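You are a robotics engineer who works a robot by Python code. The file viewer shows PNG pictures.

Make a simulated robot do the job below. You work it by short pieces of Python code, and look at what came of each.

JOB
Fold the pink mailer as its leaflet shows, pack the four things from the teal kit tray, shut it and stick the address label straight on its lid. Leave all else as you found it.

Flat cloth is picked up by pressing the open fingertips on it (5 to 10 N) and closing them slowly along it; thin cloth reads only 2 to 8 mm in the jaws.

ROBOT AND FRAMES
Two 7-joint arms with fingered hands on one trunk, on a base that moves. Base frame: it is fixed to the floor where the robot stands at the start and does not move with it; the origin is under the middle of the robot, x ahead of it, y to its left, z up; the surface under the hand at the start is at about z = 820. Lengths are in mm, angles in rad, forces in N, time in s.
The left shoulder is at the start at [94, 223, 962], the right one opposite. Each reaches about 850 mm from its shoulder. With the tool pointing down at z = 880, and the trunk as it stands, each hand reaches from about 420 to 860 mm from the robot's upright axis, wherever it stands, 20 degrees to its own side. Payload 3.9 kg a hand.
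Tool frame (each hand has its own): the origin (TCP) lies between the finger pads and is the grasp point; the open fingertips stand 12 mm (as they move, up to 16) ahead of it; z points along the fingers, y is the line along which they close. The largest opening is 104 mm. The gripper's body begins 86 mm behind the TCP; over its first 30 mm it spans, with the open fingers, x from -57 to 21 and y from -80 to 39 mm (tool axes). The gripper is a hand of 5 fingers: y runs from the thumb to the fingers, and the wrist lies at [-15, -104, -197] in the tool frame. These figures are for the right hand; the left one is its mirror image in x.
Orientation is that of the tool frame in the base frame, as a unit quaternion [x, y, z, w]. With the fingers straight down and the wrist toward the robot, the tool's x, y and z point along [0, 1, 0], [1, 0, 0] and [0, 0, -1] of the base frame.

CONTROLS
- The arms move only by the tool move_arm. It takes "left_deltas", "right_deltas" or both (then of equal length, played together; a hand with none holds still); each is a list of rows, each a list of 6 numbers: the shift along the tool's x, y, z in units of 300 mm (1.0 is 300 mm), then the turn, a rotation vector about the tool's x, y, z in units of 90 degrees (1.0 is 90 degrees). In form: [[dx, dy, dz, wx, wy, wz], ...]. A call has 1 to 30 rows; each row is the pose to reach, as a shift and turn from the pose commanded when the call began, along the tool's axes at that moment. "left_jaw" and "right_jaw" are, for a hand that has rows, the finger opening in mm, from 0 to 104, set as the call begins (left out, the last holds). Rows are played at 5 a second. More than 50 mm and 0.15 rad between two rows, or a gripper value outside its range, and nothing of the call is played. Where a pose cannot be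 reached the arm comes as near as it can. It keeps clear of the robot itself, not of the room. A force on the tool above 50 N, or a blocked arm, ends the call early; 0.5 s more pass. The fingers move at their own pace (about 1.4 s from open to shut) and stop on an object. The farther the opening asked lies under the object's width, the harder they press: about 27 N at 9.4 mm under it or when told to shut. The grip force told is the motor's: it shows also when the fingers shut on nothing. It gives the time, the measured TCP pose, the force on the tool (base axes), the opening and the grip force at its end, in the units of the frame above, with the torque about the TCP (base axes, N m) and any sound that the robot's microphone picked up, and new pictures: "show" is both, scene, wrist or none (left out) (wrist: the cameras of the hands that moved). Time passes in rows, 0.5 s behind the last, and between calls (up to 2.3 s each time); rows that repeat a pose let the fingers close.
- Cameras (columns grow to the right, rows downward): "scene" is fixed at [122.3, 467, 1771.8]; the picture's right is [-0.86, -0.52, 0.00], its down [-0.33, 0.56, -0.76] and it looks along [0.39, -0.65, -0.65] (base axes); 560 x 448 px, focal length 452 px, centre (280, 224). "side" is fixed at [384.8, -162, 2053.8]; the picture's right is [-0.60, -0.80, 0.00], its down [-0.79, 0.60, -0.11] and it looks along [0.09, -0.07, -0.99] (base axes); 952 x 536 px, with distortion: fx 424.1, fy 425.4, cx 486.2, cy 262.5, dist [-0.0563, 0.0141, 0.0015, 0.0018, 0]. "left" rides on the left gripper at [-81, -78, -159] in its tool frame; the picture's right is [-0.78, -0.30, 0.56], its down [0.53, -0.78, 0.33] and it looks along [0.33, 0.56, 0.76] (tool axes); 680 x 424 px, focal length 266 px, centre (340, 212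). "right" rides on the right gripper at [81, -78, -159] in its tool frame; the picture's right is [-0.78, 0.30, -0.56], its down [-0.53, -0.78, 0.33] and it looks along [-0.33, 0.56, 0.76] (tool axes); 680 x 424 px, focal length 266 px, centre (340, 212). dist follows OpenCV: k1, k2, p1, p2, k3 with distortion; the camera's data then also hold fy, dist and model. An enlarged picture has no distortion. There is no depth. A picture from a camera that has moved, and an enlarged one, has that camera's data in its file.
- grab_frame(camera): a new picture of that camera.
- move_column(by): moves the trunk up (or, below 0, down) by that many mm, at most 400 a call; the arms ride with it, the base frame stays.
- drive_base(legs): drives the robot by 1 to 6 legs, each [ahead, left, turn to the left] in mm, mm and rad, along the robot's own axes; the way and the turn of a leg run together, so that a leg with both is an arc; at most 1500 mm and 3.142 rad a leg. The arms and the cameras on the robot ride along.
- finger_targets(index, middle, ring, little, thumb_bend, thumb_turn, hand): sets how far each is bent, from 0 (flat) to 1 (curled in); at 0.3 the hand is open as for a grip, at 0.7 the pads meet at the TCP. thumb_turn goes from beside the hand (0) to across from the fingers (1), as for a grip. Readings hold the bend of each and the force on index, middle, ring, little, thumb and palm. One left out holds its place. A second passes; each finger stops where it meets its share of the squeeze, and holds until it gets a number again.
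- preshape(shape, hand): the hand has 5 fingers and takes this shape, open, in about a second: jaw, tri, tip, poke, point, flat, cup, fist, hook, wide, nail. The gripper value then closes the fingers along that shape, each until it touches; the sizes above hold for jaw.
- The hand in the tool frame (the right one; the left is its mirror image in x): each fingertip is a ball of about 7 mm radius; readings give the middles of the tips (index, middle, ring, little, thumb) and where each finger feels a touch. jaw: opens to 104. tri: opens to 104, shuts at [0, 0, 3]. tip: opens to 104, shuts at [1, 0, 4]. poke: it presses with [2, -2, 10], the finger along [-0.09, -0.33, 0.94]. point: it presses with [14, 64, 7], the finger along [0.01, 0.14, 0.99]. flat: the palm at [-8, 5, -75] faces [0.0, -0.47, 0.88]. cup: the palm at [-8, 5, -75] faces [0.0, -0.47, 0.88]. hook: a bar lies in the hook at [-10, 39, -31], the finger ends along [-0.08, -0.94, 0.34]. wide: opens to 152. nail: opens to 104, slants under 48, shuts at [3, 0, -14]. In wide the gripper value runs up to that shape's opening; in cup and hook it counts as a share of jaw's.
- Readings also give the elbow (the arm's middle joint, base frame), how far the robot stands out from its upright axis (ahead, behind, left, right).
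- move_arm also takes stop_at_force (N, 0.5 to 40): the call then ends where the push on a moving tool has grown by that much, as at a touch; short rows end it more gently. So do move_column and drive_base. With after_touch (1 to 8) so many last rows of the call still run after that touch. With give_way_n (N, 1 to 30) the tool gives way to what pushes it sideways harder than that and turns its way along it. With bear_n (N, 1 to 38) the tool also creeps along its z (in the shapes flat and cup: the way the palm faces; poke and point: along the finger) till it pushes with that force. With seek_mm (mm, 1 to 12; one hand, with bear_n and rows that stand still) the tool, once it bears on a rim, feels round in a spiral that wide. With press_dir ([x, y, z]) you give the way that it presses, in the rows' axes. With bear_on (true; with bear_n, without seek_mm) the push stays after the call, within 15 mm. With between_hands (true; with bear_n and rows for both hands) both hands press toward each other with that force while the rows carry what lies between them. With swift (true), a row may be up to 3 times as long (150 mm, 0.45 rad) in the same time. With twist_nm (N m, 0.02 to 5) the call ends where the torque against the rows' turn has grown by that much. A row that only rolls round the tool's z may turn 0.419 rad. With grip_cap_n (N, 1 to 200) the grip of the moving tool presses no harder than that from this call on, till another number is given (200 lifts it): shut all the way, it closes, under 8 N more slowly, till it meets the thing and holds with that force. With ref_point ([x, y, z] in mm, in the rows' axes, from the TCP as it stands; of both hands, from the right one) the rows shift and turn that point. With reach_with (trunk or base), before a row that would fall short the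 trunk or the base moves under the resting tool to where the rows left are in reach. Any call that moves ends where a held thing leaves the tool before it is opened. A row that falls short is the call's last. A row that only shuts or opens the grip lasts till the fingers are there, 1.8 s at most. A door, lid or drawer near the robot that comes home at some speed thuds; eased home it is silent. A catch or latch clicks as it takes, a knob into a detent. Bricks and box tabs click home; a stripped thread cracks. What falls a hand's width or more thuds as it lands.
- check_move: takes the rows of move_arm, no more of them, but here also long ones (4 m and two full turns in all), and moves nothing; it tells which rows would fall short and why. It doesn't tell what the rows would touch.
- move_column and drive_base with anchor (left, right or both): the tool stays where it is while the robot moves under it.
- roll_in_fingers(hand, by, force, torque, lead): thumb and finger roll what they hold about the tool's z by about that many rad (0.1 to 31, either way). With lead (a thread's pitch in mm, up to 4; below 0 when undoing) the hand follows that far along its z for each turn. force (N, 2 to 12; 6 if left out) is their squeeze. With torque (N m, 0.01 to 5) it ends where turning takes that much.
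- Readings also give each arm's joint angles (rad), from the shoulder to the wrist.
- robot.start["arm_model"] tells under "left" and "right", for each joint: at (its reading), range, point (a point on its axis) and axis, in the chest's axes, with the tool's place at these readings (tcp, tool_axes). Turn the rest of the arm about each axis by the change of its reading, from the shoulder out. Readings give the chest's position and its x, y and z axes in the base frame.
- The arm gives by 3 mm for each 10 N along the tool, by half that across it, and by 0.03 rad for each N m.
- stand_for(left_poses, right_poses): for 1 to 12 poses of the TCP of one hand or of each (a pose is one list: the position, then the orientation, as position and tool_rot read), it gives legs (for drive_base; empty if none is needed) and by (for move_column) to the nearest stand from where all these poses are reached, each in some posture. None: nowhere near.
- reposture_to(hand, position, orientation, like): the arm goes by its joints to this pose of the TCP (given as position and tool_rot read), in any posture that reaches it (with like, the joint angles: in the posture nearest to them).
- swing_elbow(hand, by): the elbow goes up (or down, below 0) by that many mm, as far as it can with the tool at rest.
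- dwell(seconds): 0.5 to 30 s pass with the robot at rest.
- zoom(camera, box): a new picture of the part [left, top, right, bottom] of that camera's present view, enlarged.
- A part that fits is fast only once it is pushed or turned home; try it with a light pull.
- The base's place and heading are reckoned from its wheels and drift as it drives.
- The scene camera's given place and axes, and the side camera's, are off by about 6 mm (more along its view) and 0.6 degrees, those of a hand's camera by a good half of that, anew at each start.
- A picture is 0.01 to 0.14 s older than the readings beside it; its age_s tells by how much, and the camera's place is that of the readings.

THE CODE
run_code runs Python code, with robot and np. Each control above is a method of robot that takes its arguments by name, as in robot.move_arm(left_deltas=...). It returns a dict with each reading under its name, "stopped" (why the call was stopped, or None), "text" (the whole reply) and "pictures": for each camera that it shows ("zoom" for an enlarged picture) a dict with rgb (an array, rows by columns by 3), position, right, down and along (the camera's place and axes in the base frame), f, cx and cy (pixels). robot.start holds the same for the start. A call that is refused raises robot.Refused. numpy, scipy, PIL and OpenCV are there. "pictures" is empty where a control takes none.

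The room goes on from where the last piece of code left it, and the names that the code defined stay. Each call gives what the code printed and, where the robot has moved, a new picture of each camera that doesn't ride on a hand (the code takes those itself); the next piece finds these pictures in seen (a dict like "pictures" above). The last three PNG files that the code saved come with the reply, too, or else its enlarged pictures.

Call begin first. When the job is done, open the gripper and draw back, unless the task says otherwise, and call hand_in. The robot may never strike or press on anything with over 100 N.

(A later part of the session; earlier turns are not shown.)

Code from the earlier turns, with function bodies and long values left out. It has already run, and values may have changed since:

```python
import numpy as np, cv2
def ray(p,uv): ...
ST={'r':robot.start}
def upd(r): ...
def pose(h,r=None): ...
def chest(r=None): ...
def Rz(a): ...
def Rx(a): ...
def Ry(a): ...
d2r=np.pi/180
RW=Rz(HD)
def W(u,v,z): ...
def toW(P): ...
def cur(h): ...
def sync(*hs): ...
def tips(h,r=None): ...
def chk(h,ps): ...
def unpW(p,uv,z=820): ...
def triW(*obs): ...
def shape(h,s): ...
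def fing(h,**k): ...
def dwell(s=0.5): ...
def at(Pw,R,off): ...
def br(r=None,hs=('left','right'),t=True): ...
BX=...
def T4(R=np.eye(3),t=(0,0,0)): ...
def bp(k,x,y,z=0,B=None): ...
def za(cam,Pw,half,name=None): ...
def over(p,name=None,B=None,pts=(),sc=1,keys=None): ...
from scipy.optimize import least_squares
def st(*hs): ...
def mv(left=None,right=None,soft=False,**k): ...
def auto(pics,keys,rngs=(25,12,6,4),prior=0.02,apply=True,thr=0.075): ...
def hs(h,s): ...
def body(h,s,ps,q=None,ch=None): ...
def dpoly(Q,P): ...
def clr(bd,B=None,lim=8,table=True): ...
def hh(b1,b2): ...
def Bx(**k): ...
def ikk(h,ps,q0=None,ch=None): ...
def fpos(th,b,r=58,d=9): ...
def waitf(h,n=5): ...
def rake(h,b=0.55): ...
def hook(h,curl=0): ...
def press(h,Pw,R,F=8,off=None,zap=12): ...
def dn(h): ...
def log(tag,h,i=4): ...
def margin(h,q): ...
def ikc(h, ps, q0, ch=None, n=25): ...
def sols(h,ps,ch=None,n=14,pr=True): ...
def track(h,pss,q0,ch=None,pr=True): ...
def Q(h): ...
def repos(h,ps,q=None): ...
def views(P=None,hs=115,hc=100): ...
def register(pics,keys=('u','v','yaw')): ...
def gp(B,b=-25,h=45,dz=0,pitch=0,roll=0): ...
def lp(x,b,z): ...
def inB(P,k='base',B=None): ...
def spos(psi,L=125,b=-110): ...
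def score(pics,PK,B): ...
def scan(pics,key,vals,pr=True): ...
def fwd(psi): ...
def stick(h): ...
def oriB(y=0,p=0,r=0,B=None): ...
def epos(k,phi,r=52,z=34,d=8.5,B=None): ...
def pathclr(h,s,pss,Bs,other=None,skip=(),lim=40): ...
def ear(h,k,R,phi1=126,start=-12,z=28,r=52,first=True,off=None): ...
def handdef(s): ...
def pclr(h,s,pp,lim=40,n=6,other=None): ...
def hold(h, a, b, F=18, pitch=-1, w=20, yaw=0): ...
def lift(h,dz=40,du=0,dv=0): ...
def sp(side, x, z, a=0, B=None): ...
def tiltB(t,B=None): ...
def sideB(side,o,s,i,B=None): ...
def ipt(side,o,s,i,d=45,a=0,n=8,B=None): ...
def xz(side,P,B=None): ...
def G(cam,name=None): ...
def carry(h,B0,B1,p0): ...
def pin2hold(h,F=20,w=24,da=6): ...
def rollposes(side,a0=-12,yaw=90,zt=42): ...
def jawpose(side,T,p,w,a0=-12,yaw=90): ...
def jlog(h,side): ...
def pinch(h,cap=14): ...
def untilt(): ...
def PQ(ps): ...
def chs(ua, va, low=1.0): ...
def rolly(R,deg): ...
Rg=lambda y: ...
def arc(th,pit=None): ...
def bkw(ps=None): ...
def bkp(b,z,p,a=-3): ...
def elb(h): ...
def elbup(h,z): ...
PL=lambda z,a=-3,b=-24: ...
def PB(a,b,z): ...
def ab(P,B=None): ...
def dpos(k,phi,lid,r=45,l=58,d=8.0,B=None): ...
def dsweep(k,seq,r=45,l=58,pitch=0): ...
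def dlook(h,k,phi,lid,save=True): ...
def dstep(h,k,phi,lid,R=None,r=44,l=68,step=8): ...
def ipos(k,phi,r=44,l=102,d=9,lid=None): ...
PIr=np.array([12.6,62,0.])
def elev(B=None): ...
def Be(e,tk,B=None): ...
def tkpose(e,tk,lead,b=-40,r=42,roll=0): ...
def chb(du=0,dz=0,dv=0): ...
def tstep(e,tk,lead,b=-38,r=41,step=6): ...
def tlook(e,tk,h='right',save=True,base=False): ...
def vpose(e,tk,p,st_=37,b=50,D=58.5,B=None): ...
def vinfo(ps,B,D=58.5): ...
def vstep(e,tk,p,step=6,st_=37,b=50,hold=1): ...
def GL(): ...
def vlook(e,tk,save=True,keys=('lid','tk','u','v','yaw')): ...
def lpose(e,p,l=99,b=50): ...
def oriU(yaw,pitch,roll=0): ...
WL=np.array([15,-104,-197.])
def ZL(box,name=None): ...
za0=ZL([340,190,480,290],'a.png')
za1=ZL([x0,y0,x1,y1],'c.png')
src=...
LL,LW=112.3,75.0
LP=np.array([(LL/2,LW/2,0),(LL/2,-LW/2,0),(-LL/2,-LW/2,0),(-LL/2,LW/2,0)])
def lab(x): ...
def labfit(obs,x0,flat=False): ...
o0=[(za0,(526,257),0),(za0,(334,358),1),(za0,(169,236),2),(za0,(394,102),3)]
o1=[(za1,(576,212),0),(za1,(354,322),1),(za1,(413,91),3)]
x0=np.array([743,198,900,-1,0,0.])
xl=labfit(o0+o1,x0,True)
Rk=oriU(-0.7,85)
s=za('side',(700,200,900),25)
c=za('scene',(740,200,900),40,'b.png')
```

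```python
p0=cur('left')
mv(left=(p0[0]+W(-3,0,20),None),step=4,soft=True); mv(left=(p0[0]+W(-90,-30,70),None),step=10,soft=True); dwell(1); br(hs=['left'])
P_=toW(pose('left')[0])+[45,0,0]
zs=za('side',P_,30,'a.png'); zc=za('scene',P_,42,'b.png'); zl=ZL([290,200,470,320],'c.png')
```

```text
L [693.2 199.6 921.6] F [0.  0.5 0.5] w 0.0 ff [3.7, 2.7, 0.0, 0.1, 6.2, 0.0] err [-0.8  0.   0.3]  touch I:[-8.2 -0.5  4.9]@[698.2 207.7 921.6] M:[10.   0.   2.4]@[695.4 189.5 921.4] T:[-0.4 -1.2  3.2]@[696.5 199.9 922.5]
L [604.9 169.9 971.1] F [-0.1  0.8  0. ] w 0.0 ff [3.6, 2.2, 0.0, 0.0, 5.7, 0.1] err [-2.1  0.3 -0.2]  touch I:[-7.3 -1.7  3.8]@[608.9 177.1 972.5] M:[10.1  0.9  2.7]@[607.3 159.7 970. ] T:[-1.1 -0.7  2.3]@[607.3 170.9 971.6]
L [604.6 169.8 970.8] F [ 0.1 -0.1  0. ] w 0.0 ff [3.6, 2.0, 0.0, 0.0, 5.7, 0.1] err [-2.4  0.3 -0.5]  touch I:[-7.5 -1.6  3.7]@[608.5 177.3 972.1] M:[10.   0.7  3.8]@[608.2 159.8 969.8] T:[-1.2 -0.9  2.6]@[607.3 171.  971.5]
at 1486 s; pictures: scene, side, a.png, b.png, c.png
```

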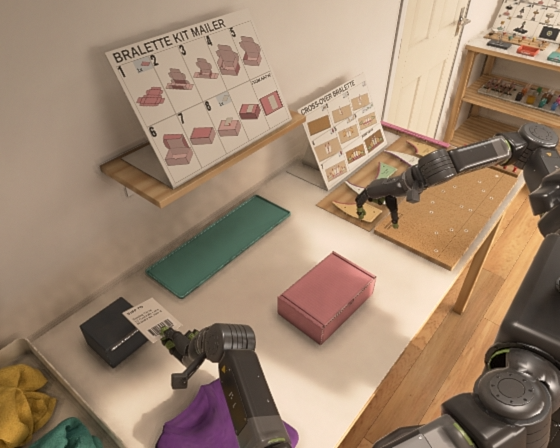

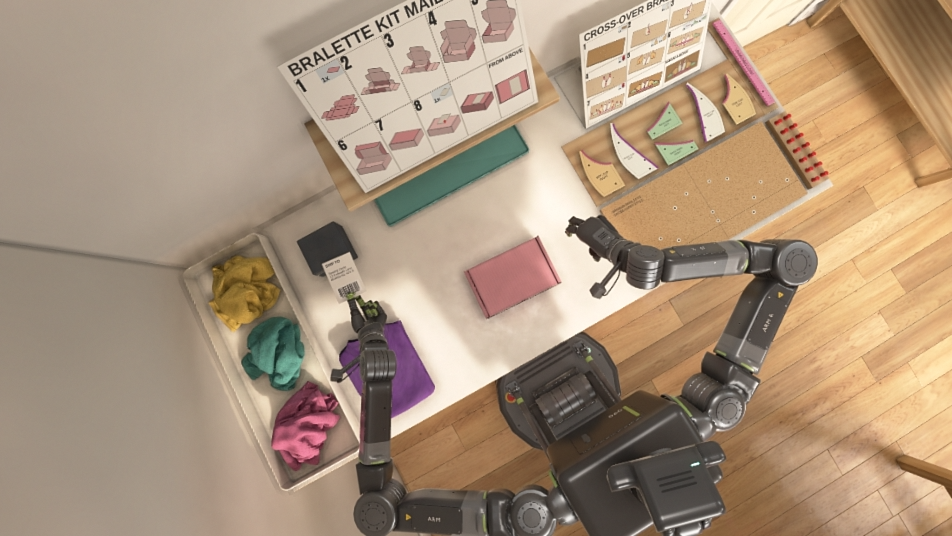

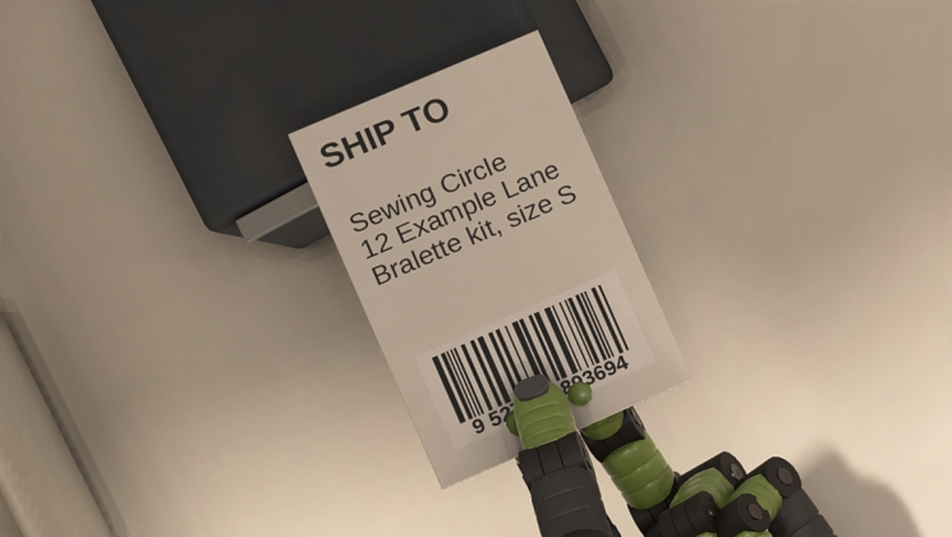

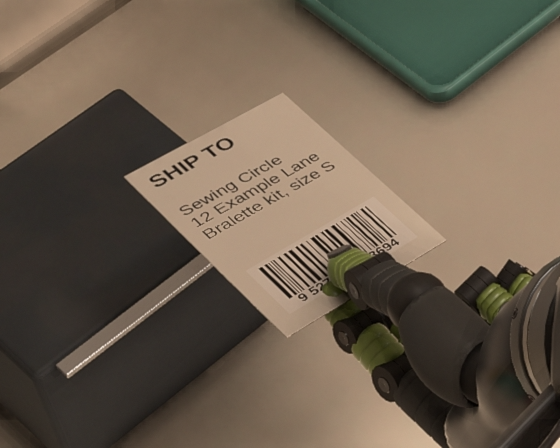

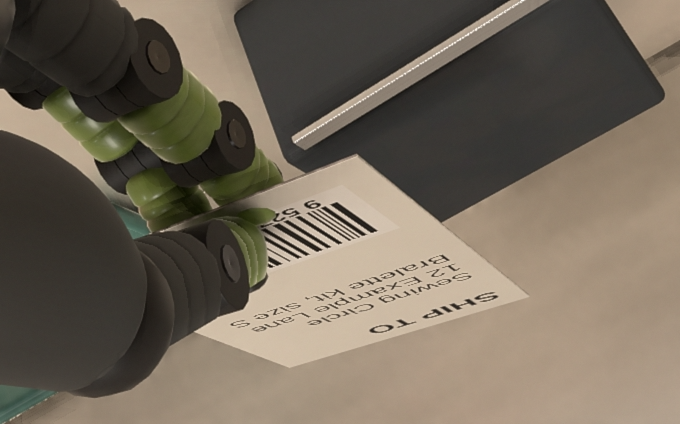

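```python
os_=[(zs,(288,134),0),(zs,(538,30),1),(zs,(691,377),2),(zs,(442,488),3)]
oc_=[(zc,(124,177),0),(zc,(283,93),1),(zc,(446,242),2),(zc,(287,337),3)]
ol_=[(zl,(529,295),0),(zl,(289,367),1),(zl,(357,155),3)]
x0=np.array([650,170,972,-3,0,8.])
xa=labfit(os_+oc_,x0); xb=labfit(os_+oc_+ol_,x0); 
def labT(x): return T4(Rz(x[3]*d2r)@Ry(x[4]*d2r)@Rx(x[5]*d2r),x[:3])
def handT(h='left'):
    p,R=pose(h); return T4(RW.T@R,toW(p))
TL_=np.linalg.inv(handT())@labT(xa); print(TL_.round(3).tolist())
print('pinch in label frame',(np.linalg.inv(labT(xa))@np.r_[tips('left')[[0,1,4]].T,[[1,1,1]]]).T[:,:3])
```

```text
label [652.6, 164.3, 975.7, -4.3, -1.0, 9.3] res [0.4, 0.4, 0.4, 0.5, 0.5, 0.6, 0.8, 0.2]
label [652.8, 165.2, 976.0, -4.1, -0.8, 9.3] res [0.9, 1.4, 0.7, 0.4, 0.6, 1.8, 1.6, 0.9, 2.9, 2.3, 2.5]
[[0.06, -0.985, 0.159, 4.766], [-0.104, -0.165, -0.981, -9.026], [0.993, 0.043, -0.112, 47.444], [0.0, 0.0, 0.0, 1.0]]
pinch in label frame [[-45.5   9.7  -8.9]
 [-44.4  -8.5  -9.4]
 [-45.2   2.2   2.7]]
at 1486 s; pictures: none, as the robot has not moved
```

```python
TL_[:3,3]+=TL_[:3,:3]@np.array([0,0,-3.0])
r=upd(robot.drive_base(legs=[[-170,0,0]])); sync(); br(); print(toW(chest()[0]))
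src='''
ZLID=889.8
def labgoal(tilt,gap,a=0,b=-21):
    Rg=Rz(BX['yaw']*d2r)@Ry(tilt*d2r); far=bp('base',a+LL/2,b,0); far[2]=ZLID+gap
    return T4(Rg,far-Rg@np.array([LL/2,0,0]))
def handfor(TLw):
    T=TLw@np.linalg.inv(TL_); return (W(*T[:3,3]),RW@T[:3,:3])
'''
open('h26.py','a').write(src); exec(src)
for t in (9,11,13,15):
    ps=handfor(labgoal(t,0)); print(t,toW(ps[0]),ab(toW(ps[0]+ps[1]@WL)),clr(body('left','tri0',ps),lim=10)[:5])
ps=handfor(labgoal(12,0)); bL=body('left','tri0',ps)
for yw,pt,sh,off in ((70,0,'point',PIr),(85,0,'point',PIr),(70,10,'poke',(2,-1,3)),(85,15,'poke',(2,-1,3))):
    pp=at(bp('base',38,-21,69+11),oriB(yw,pt),off); bR=body('right',sh,pp); q=ikc('right',pp,[1.6,.6,-1.3,1.2,1.9,-1.4,-.6])
    print(yw,pt,sh,hh(bR,bL),clr(bR,lim=15)[:3],None if q is None else (q.round(2).tolist(),margin('right',q).min().round(2)))
pth=[(W(450,20,990),handfor(labgoal(8,40))[1]),handfor(labgoal(8,45)),handfor(labgoal(12,0))]
track('left',pth,Q('left')); chk('left',pth);
```

```text
L [432.5 167.1 970. ] F [ 0.6 -0.4  0.3] w 0.0 ff [3.6, 2.1, 0.0, 0.1, 5.7, 0.0]   touch I:[-7.5 -1.   4.4]@[437.1 174.6 970.6] M:[9.4 0.6 3.4]@[435.7 157.7 969.1] T:[ 0.  -1.   2.6]@[435.2 167.1 970.8]
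R [ 266.4 -404.6 1009.6] F [1.3 0.4 0.2] w 75.6 ff [0.0, 0.0, 0.0, 0.0, 0.1, 0.1]  
[-215.8 -220.  1141.1]
9 [ 396.  -233.7  904.9] [-209.1  -25.8  237. ] [(-2.7, 'f', 'I'), (-2.7, 'lid', 'I'), (-2.5, 'tk', 'I'), (-0.9, 'f', 'M'), (-0.8, 'lid', 'M')]
11 [ 396.6 -233.7  908.5] [-203.   -25.8  246.2] [(1.3, 'lid', 'I'), (1.6, 'f', 'I'), (1.7, 'tk', 'I'), (3.1, 'lid', 'M'), (3.5, 'f', 'M')]
13 [ 397.3 -233.8  912. ] [-196.7  -25.8  255.1] [(5.2, 'lid', 'I'), (6.0, 'f', 'I'), (6.0, 'tk', 'I'), (7.0, 'lid', 'M'), (7.5, 'f', 'R')]
15 [ 398.2 -233.8  915.6] [-190.   -25.8  263.8] [(9.2, 'lid', 'I'), (9.7, 'f', 'R')]
70 0 point (55.7, 'T', 'M') [(4.0, 'lid', 'I')] ([1.44, 0.18, -1.04, 0.55, 1.55, -1.23, -0.92], np.float64(0.52))
85 0 point (63.4, 'T', 'M') [(4.0, 'lid', 'I')] None
70 10 poke (52.0, 'cam', 'wrist') [(4.3, 'lid', 'I')] ([1.42, 0.07, -0.94, 0.44, 1.6, -1.11, -1.01], np.float64(0.4))
85 15 poke (60.2, 'T', 'M') [(4.5, 'lid', 'I')] None
    1.48  0.78 -1.33  1.60  1.04 -1.15 -2.22 m 0.78 elbow [  60.3  223.8 1103.1]
    1.51  0.22 -1.52  1.56  0.80 -1.33 -1.67 m 0.62 elbow [ 139.4   59.7 1096.3]
    1.47  0.20 -1.55  1.50  0.84 -1.29 -1.70 m 0.60 elbow [ 138.3   54.1 1083. ]
every row is in reach
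left fingertips at the last pose, as now bent (base frame): [[367.0, -276.0, 906.0], [364.0, -294.0, 905.0], [301.0, -299.0, 940.0], [295.0, -310.0, 943.0], [368.0, -284.0, 917.0]]
at 1488 s; pictures: scene, side
```

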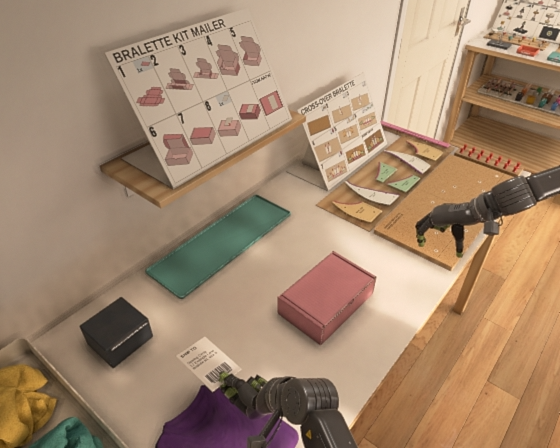

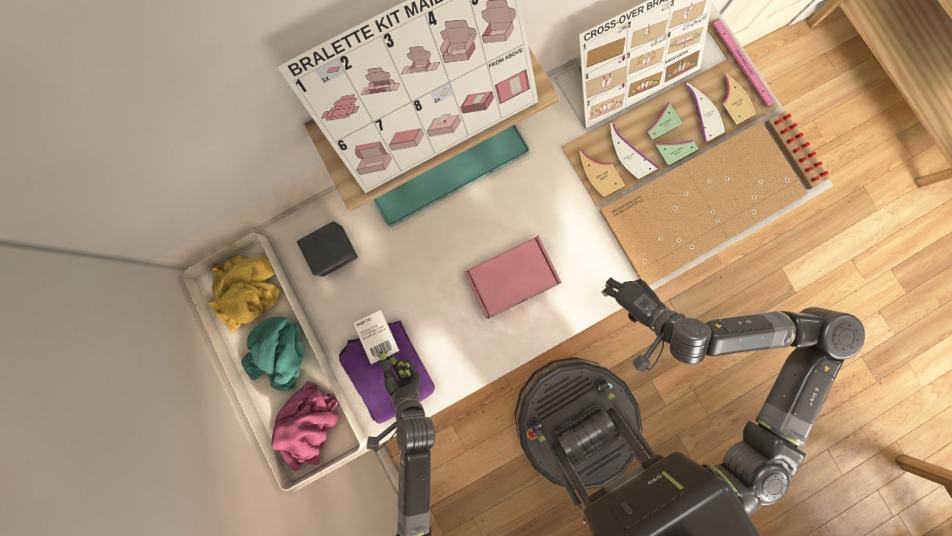

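```python
r=upd(robot.drive_base(legs=[[45,0,0]])); sync()
shape('right','point'); waitf('right')
mv(right=at(bp('base',30,-230,170),oriB(55,0),PIr),step=30,rstep=0.14); st('right')
pr=G('right'); s,c=views(P=bp('base',0,0,60),hs=55,hc=55); 
auto([s],['u','v','yaw'],rngs=(10,6,4),apply=False); auto([pr],['u','v','yaw'],rngs=(10,6,4),apply=False); auto([c],['u','v','yaw'],rngs=(10,6,4),apply=False)
pth=[(W(450,20,990),handfor(labgoal(8,40))[1]),handfor(labgoal(11.5,55)),handfor(labgoal(11.5,30))]
m=pclr('left','tri0',pth,other=body('right','point',cur('right'))); assert m>10
mv(left=pth,step=18,rstep=0.06,soft=True); st('left'); br(hs=['left']); print(elb('left'))
zs=za('side',bp('base',0,-10,80),42,'a.png'); zc=za('scene',bp('base',0,-10,80),50,'b.png'); zr=G('right'); over(zr,'c.png',sc=1.5,keys=['lid'])
```

```text
R [ 429.1 -503.7  989.7] F [-0.3 -0.1 -0.1] w 0.0 ff [0.1, 0.0, 0.0, 0.0, 0.0, 0.0] err [-1.7  1.  -1.8] 
fit {'u': 444.4, 'v': -216.9, 'yaw': -3.7} med res 0.43 [392]
fit {'u': 441.7, 'v': -225.9, 'yaw': -3.4} med res 0.35 [256]
fit {'u': 443.3, 'v': -220.1, 'yaw': -4.4} med res 0.51 [240]
left clear [(99,), (409.9, 'L', 'I'), (99,), (186.6, 'L', 'I'), (26.9, 'f', 'R'), (186.6, 'L', 'I')]
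L [ 395.5 -236.   939.2] F [ 0.5  1.6 -0.1] w 0.0 ff [3.5, 2.2, 0.1, 0.0, 5.7, 0.0] err [-1.3 -2.2 -0.2]  touch I:[-8.4 -2.   3.9]@[ 399.6 -227.4  938.6] M:[10.   1.7  3.7]@[ 398.8 -246.2  937.9] T:[-0.6 -0.7  3. ]@[ 398.6 -235.3  938.8]
L [ 397.4 -234.3  938.5] F [-0.3  1.3 -0.2] w 0.0 ff [3.5, 2.1, 0.1, 0.0, 5.7, 0.0] err [ 0.6 -0.6 -0.9]  touch I:[-8.5 -1.5  3.7]@[ 401.2 -225.7  937.6] M:[10.2  1.2  3. ]@[ 400.2 -244.6  937.9] T:[-1.4 -0.5  2.6]@[ 400.  -232.9  938. ]
[ 179.1   66.2 1069.2]
at 1503 s; pictures: scene, side, a.png, b.png, c.png
```

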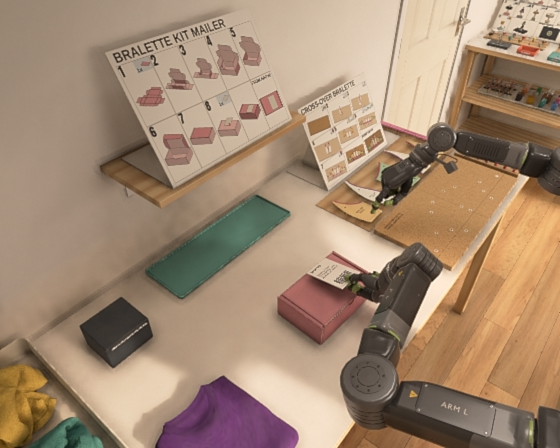

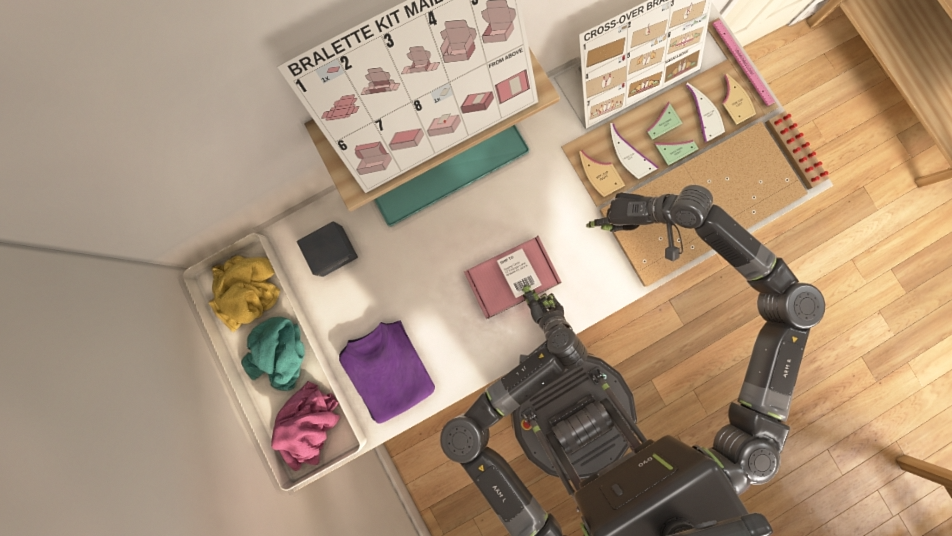

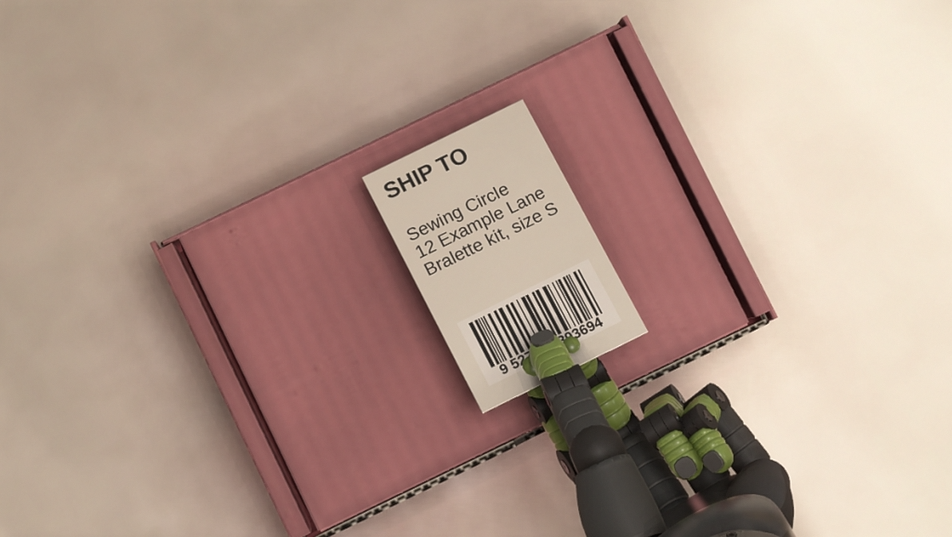

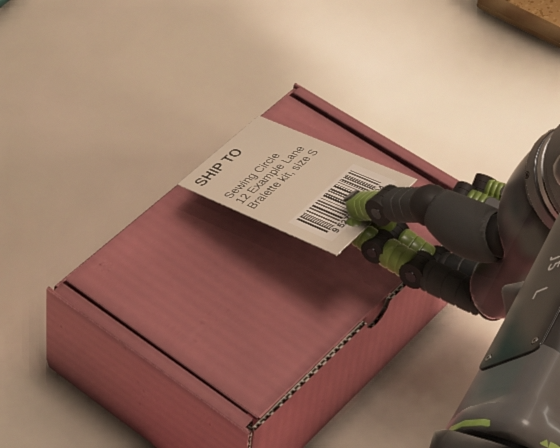

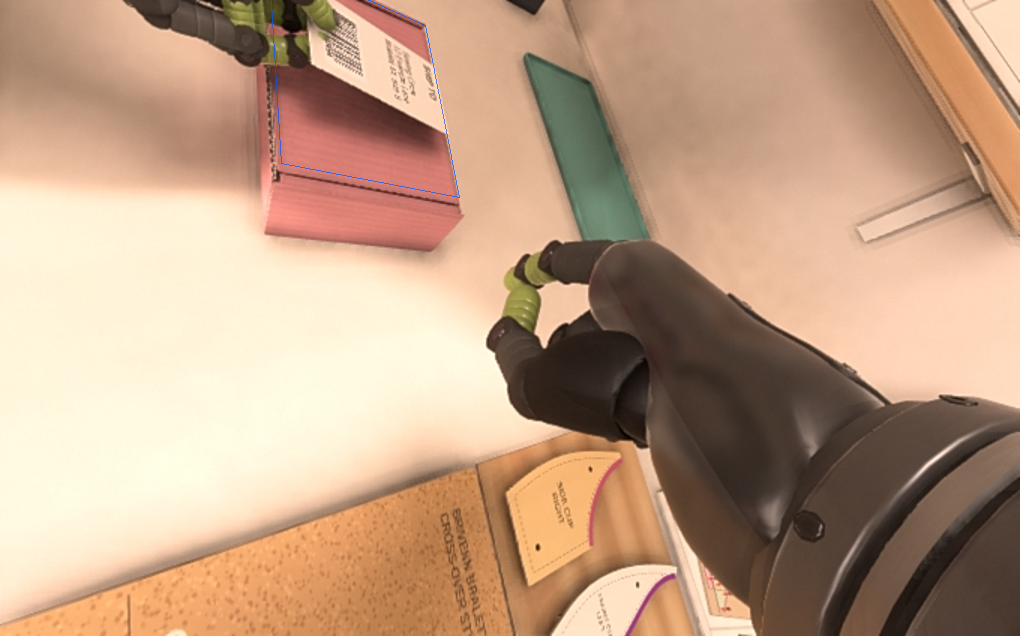

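```python
os_=[(zs,(362,177),0),(zs,(523,99),1),(zs,(648,332),2),(zs,(483,413),3)]
oc_=[(zc,(179,185),0),(zc,(262,116),1),(zc,(417,179),2),(zc,(338,255),3)]
xa=labfit(os_+oc_,np.array([445,-238,930,-4,11,0.]))
for n,a_,b_ in (('BL',(179,238),(66,282)),('BR',(609,35),(293,94)),('FL',(318,533),(252,415))): print(n,*triW((zs,a_),(zc,b_)))
K=np.array([unpW(zs,uv,890) for uv in ((179,238),(609,35),(748,320),(318,533))]); print(K)
lidc=K.mean(0); d=K[0]+K[1]-K[2]-K[3]; d2=K[0]+K[3]-K[1]-K[2]; ly=(np.degrees(np.arctan2(d[1],d[0])),np.degrees(np.arctan2(d2[1],d2[0]))-90); print(lidc,ly,np.linalg.norm(d)/2,np.linalg.norm(d2)/2, ab(lidc))
print('corners in box frame',ab(lab(xa)))
Tn=np.linalg.inv(handT())@labT(xa); print(Tn.round(3).tolist())
```

```text
label [443.8, -237.3, 928.2, -3.8, 11.7, -0.7] res [2.1, 1.7, 0.3, 0.8, 0.5, 2.1, 0.9, 1.0]
BL [ 520.6 -122.8  890.2] [0.5, 0.5]
BR [ 504.8 -329.3  891.5] [1.4, 1.4]
FL [ 382.9 -111.4  893.1] [1.6, 1.6]
[[ 521.  -122.5  890. ]
 [ 506.1 -328.9  890. ]
 [ 369.3 -318.3  890. ]
 [ 381.4 -112.3  890. ]]
[ 444.5 -220.5  890. ] (np.float64(-4.295555152668526), np.float64(-3.7596708559819234)) 138.61717332603192 206.70687146413354 [ 0.3 -3.6 68.5]
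corners in box frame [[ 55.6  17.   94.9]
 [ 55.7 -58.   95.8]
 [-54.3 -57.8 118.6]
 [-54.3  17.2 117.7]]
[[0.06, -0.988, 0.144, 2.751], [-0.094, -0.149, -0.984, -3.9], [0.994, 0.046, -0.102, 47.368], [0.0, 0.0, 0.0, 1.0]]
at 1503 s; pictures: none, as the robot has not moved
```

```python
sync('left'); p0=pose('left')
Rbx=Rz(BX['yaw']*d2r)
tg=(p0[0]+W(*(Rbx@np.array([0.6,-4.0,0]))+np.array([0,0,-22])),RW@Rbx@Rx(0.6*d2r)@Rbx.T@RW.T@p0[1])
mv(left=tg,step=4,hold=2,soft=True); st('left'); br(hs=['left'])
zs=za('side',bp('base',0,-10,80),42,'a.png'); zc=za('scene',bp('base',20,-20,80),32,'b.png')
```

```text
L [ 396.8 -237.4  917. ] F [0.1 0.2 0.4] w 0.0 ff [3.5, 3.7, 0.1, 0.0, 6.0, 0.1] err [-0.9  0.9  0.5]  touch I:[-7.7 -3.1  4.4]@[ 401.7 -229.4  917.5] M:[ 9.5 -0.2  2.6]@[ 399.6 -246.8  917.6] T:[-0.5 -1.5  2.8]@[ 399.9 -236.7  917.5]
L [ 396.8 -237.4  917. ] F [-0.2  0.   1. ] w 0.0 ff [3.5, 3.6, 0.0, 0.0, 6.0, 0.0] err [-0.9  0.9  0.5]  touch I:[-8.1 -2.3  3.8]@[ 400.9 -229.1  916.9] M:[10.5 -0.4  3.2]@[ 400.2 -247.8  917.8] T:[-1.8 -2.   4. ]@[ 401.2 -235.4  917.4]
at 1505 s; pictures: scene, side, a.png, b.png
```

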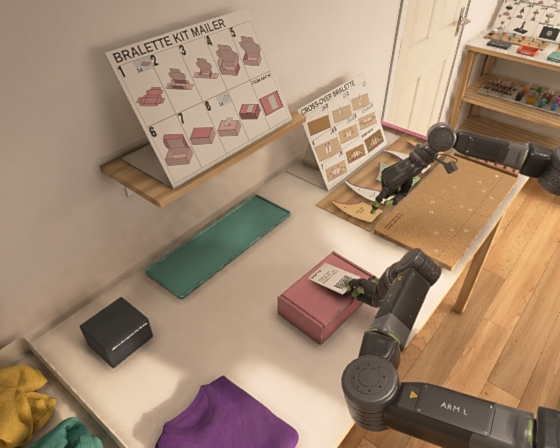

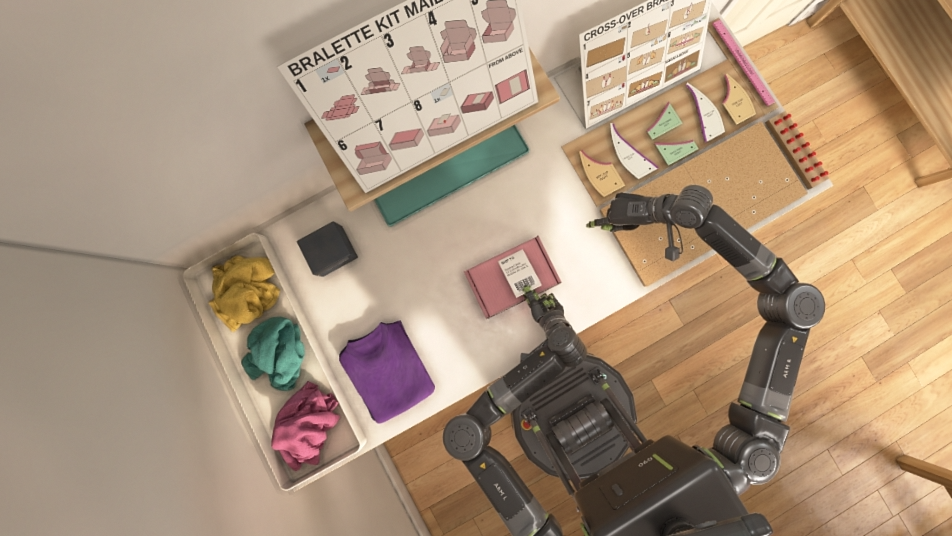

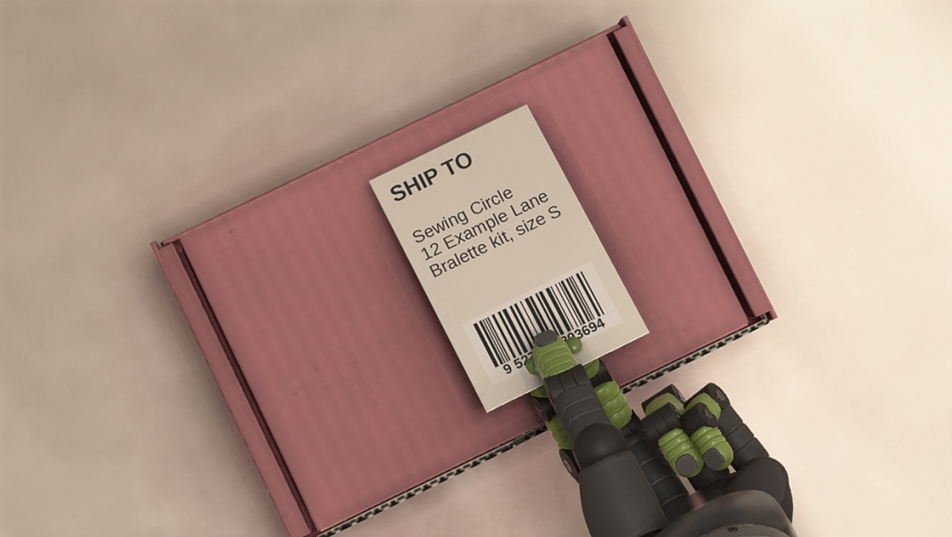

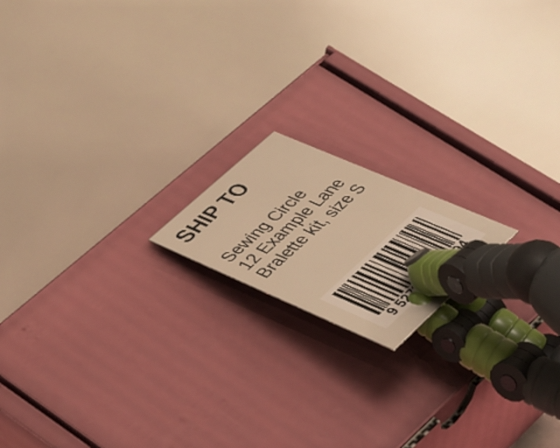

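```python
os_=[(zs,(369,181),0),(zs,(527,104),1),(zs,(650,333),2),(zs,(487,412),3)]
oc_=[(zc,(149,239),0),(zc,(274,132),1),(zc,(518,231),2),(zc,(394,351),3)]
xa=labfit(os_+oc_,np.array([445,-238,905,-4,11,0.]))
BL_=dict(BX); BL_.update(u=lidc[0],v=lidc[1],yaw=-3.9)
print(ab(lab(xa),BL_))
Rq=oriB(62,0); Pp=bp('base',36,-22,0,BL_); Pp[2]=ZLID
pa=[at(Pp+[0,-60,70],Rq,PIr),at(Pp+[0,0,40],Rq,PIr),at(Pp+[0,0,24],Rq,PIr)]
m=pclr('right','point',pa,other=body('left','tri0',cur('left'))); r=chk('right',pa); assert m>10 and 'every row' in r['text']
mv(right=pa[:2],step=20); st('right'); mv(right=pa[2],step=6); st('right'); print(ab(tips('right')[0],BL_)); br()
zs=za('side',bp('base',0,-10,80),42); over(zs,'a.png',keys=['x'],pts=tips('right')[:1]); zc=za('scene',bp('base',20,-20,80),32,'b.png'); zr=G('right','c.png')
```

```text
label [443.3, -240.4, 907.1, -3.6, 11.5, -0.8] res [1.3, 1.0, 0.6, 0.7, 0.2, 0.8, 1.2, 0.3]
[[ 55.   17.8  74. ]
 [ 55.5 -57.1  75. ]
 [-54.5 -57.7  97.3]
 [-55.1  17.3  96.3]]
right clear [(99,), (91.6, 'I', 'M'), (32.3, 'lid', 'I'), (58.6, 'T', 'T'), (16.3, 'lid', 'I'), (50.8, 'T', 'M')]
every row is in reach
right fingertips at the last pose, as now bent (base frame): [[444.0, -306.0, 914.0], [419.0, -374.0, 972.0], [429.0, -386.0, 977.0], [438.0, -393.0, 981.0], [420.0, -328.0, 941.0]]
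R [ 456.5 -305.3  928.6] F [-0.3  0.4 -0.8] w 0.0 ff [0.1, 0.0, 0.1, 0.0, 0.1, 0.0] err [-0.6 -1.  -1.2] 
R [ 460.1 -303.3  916.2] F [ 0.1  0.5 -0.3] w 0.0 ff [0.1, 0.0, 0.0, 0.0, 0.0, 0.1] err [3.  1.  2.4] 
[ 34.5 -23.7  91.9]
L [ 397.  -237.4  917.2] F [-0.5 -0.2  1.5] w 0.0 ff [3.5, 3.9, 0.0, 0.0, 6.0, 0.0] err [-0.7  1.   0.7]  touch I:[-7.6 -2.   4.2]@[ 401.4 -229.6  916.8] M:[10.5  0.1  2.8]@[ 399.9 -247.8  917.6] T:[-1.6 -1.5  3.3]@[ 400.6 -235.6  917.4]
R [ 455.9 -306.5  913.5] F [-0.9  0.1 -0.5] w 0.0 ff [0.0, 0.0, 0.0, 0.0, 0.0, 0.0] err [-1.1 -2.2 -0.3]
at 1511 s; pictures: scene, side, a.png, b.png, c.png
```

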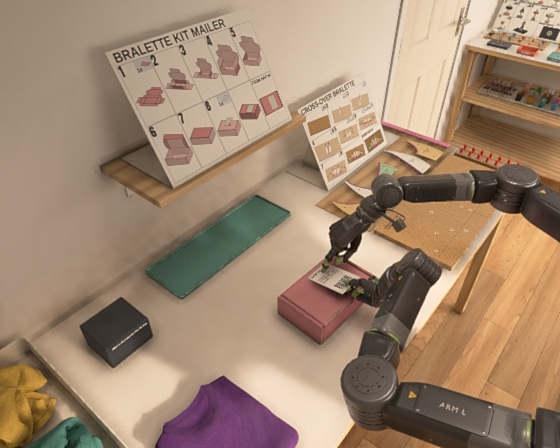

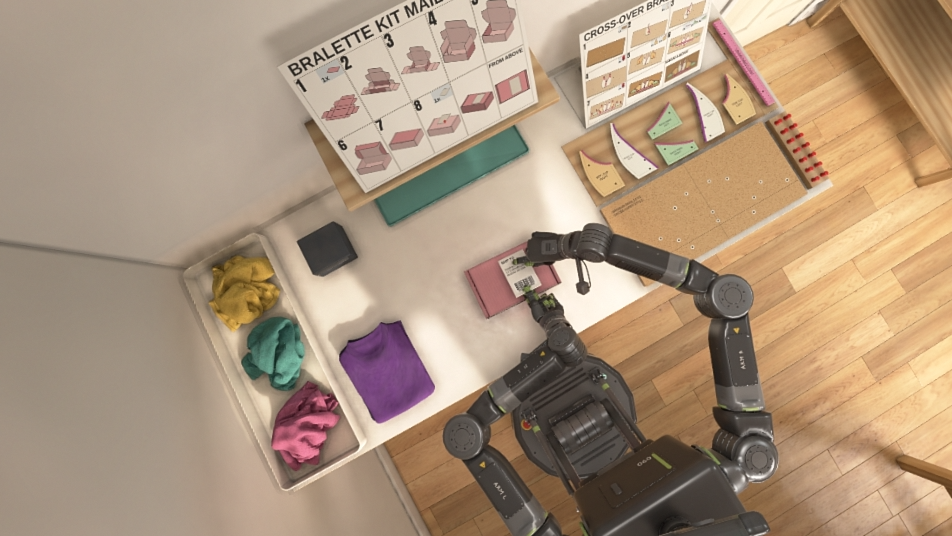

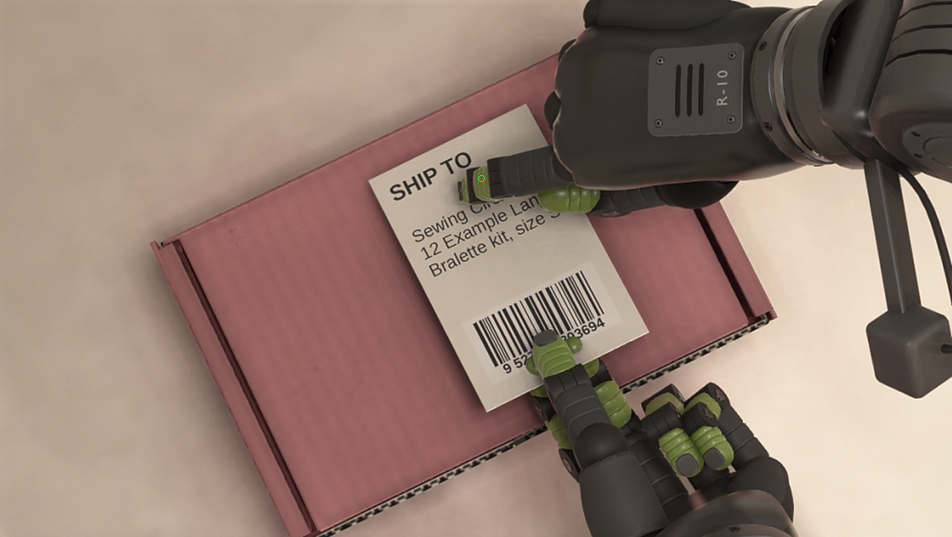

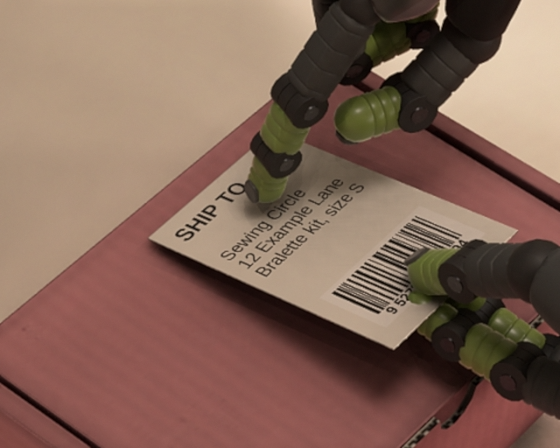

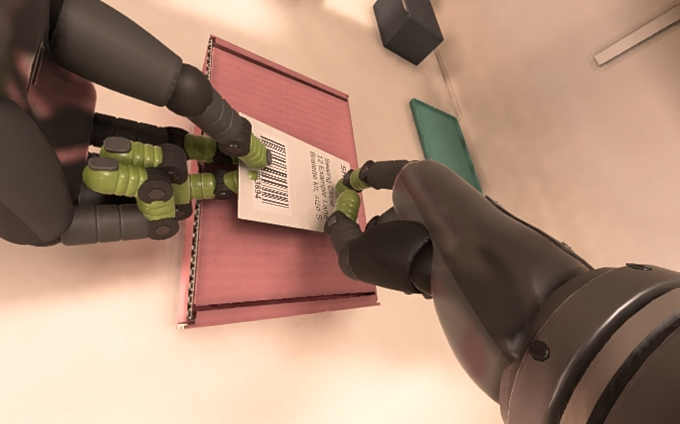

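```python
sync('left'); p0=pose('left'); Pn=p0[0]+p0[1]@np.array([0,0,3.])
Rd=RW@Rbx@Ry(2.6*d2r)@Rbx.T@RW.T; Rn=Rd@p0[1]
tg=(Pn-Rn@np.array([0,0,3.])+W(*(Rbx@np.array([1.3,-0.5,0]))),Rn)
mv(left=tg,step=1,rstep=0.015,hold=2,soft=True)
zs=za('side',bp('base',0,-10,80),42,'a.png'); zc=za('scene',bp('base',20,-20,80),32,'b.png')
```

```text
L [ 397.6 -238.3  919.8] F [ 0.2  0.5 -0.1] w 0.0 ff [3.3, 2.1, 0.0, 0.0, 5.4, 0.0] err [-0.7 -0.3  2.5]  touch I:[-8.1 -2.6  2.5]@[ 400.6 -230.   920.4] M:[9.2 0.2 2.9]@[ 400.6 -247.5  919.7] T:[-1.3 -2.8  2.7]@[ 401.1 -236.7  921.3]
at 1512 s; pictures: scene, side, a.png, b.png
```

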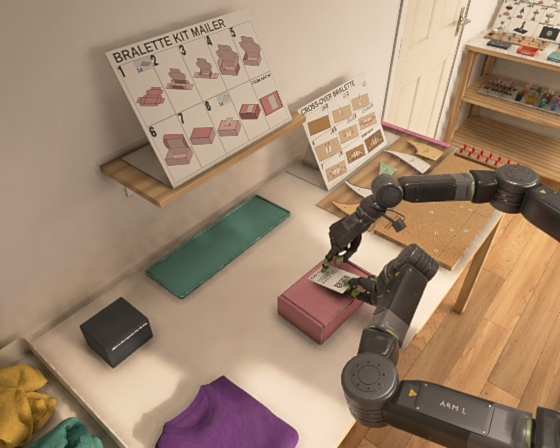

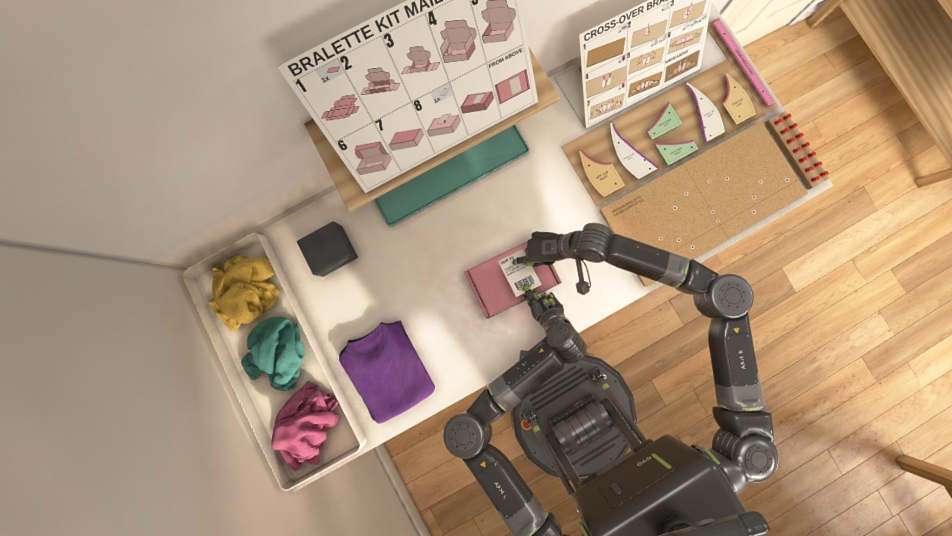

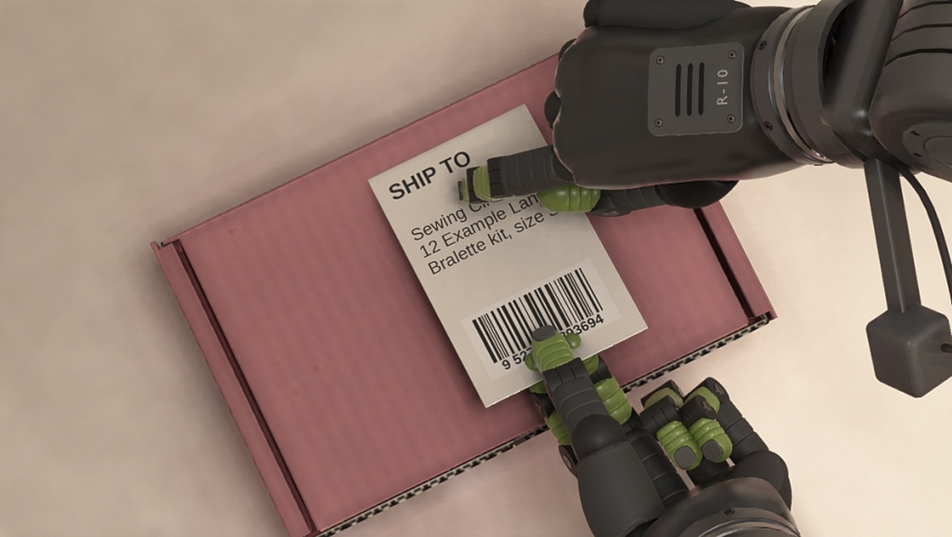

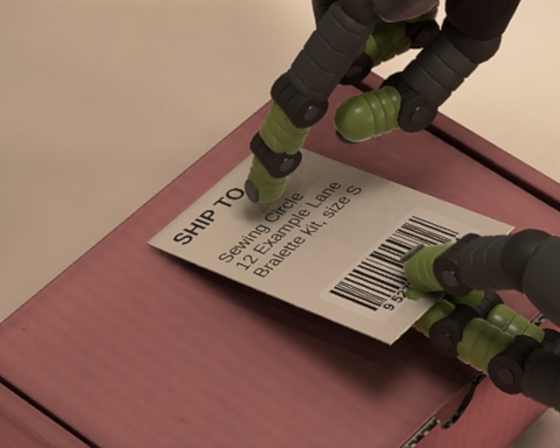

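```python
sync('left'); p0=pose('left'); mv(left=(p0[0]+[0,0,-2.5],None),step=1,hold=2,soft=True)
zc=za('scene',bp('base',20,-20,80),32,'a.png')
Pp=bp('base',40,-21,0,BL_); Pp[2]=ZLID
mv(right=at(Pp+[0,0,18],Rq,PIr),step=3,quiet=True)
r=mv(right=at(Pp+[0,0,5],Rq,PIr),step=1,stop_at_force=1.5,soft=True); br(hs=['left'])
zs=za('side',bp('base',0,-10,80),42,'b.png'); zc=za('scene',bp('base',20,-20,80),32,'c.png')
```

```text
L [ 398.7 -237.5  915.5] F [-0.2  0.5  1.9] w 0.0 ff [3.2, 5.3, 0.0, 0.0, 6.0, 0.0] err [ 1.1  0.8 -1.8]  touch I:[-7.7 -2.7  2.3]@[ 401.6 -229.6  916.3] M:[9.5 0.  2.9]@[ 401.8 -247.   915.6] T:[-0.3 -2.5  3.8]@[ 403.2 -237.   916.4]
R [ 462.5 -305.7  903. ] F [-0.7 -0.9  1.5] w 0.0 ff [1.1, 0.0, 0.0, 0.0, 0.1, 0.0]   touch I:[14.3 61.8  6.7]@[ 482.9 -245.6  896.2]
  STOP: stopped in row 7 (right hand): the force on the tool changed by as much as was asked; the commanded pose now l
L [ 398.7 -237.4  915.5] F [-0.8 -0.3  1.4] w 0.0 ff [3.4, 5.2, 0.0, 0.0, 6.3, 0.0] err [ 1.1  0.9 -1.8]  touch I:[-7.6 -1.8  2.6]@[ 401.6 -229.7  915.3] M:[9.9 0.  3.1]@[ 402.  -247.3  915.6] T:[-0.9 -2.   3.7]@[ 402.9 -236.4  916. ]
  STOP: stopped in row 7 (right hand): the force on the tool changed by as much as was asked; the commanded pose now l
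at 1516 s; pictures: scene, side, a.png, b.png, c.png
```

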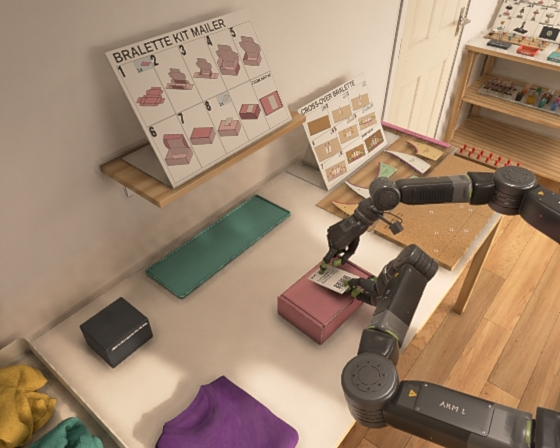

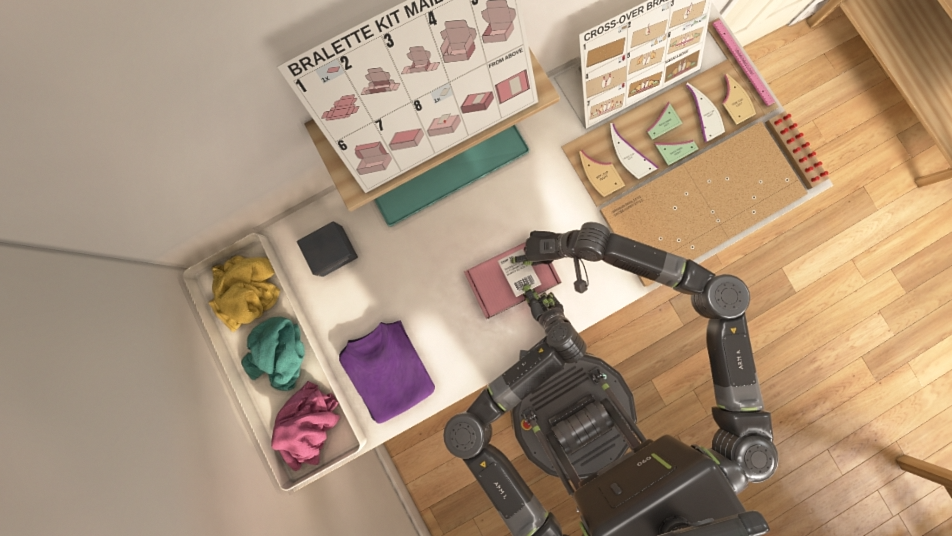

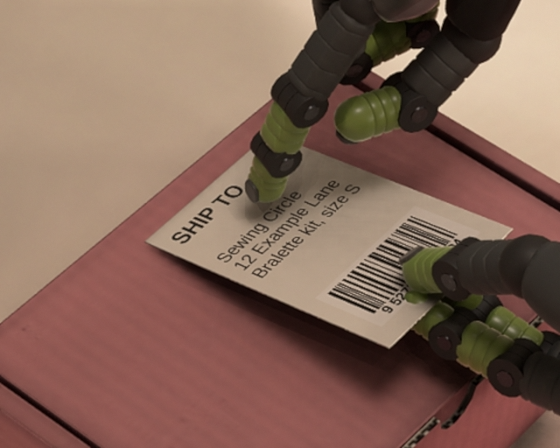

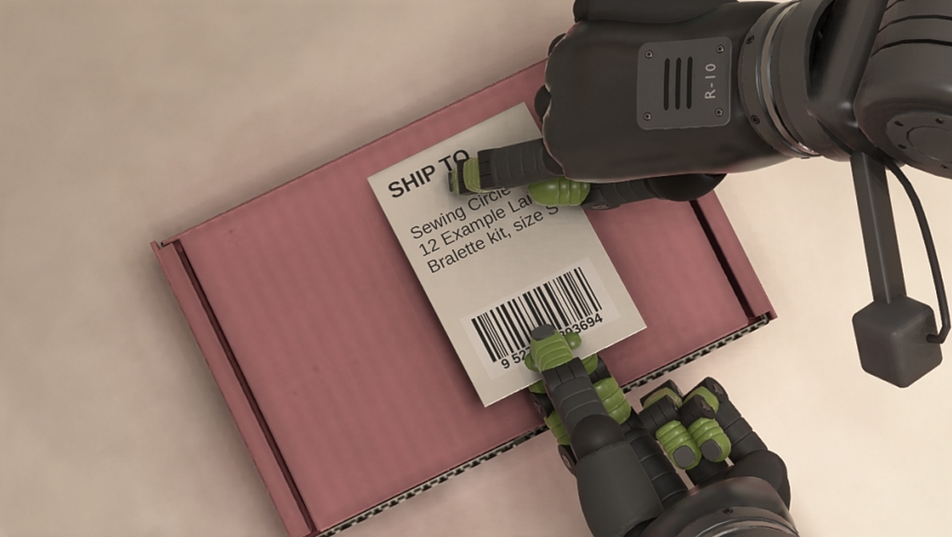

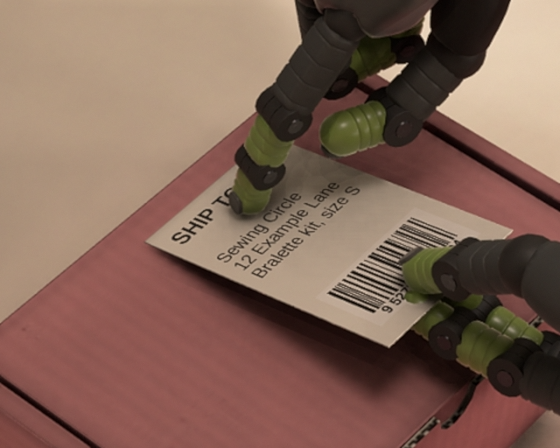

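```python
sync('right'); mv(right=(None,None),hold=8,bear_n=4,bear_on=True,press_dir=dn('right'),soft=True); br(hs=['left'])
print(ST['r']['left_bend'])
zc0=za('scene',bp('base',10,-20,80),32,'a.png')
fing('left',thumb_bend=0.5); br()
zs=za('side',bp('base',0,-10,80),42,'b.png'); zc=za('scene',bp('base',10,-20,80),32,'c.png')
```

```text
R [ 461.4 -302.7  900.7] F [ 0.  -0.7  3.2] w 95.7 ff [3.7, 0.0, 0.0, 0.1, 0.1, 0.1]   touch I:[17.5 65.2  4.6]@[ 481.  -238.1  896.7]
L [ 398.7 -237.4  915.6] F [-0.2  0.   1.8] w 0.0 ff [3.6, 5.5, 0.1, 0.0, 6.1, 0.0] err [ 1.1  0.9 -1.7]  touch I:[-8.  -2.   2.6]@[ 401.6 -229.3  915.6] M:[9.6 0.1 2.7]@[ 401.5 -247.   915.7] T:[-1.1 -1.5  3.7]@[ 402.7 -236.2  915.6]
[0.7, 0.7, 1.0, 1.0, 0.7, 1.0]
L [ 398.6 -237.4  915.5] F [-0.8 -0.1  0.7] w 24.9 ff [0.2, 2.4, 0.0, 0.1, 0.1, 0.0] err [ 1.   0.9 -1.8]  touch M:[  7.1  36.3 -16.2]@[ 371.1 -248.8  888.3]
R [ 461.7 -302.5  901.2] F [0.7 0.4 4.4] w 95.7 ff [4.4, 0.1, 0.0, 0.0, 0.0, 0.1]   touch I:[17.2 65.4  4.8]@[ 481.7 -237.8  897. ]
at 1521 s; pictures: scene, side, a.png, b.png, c.png
```

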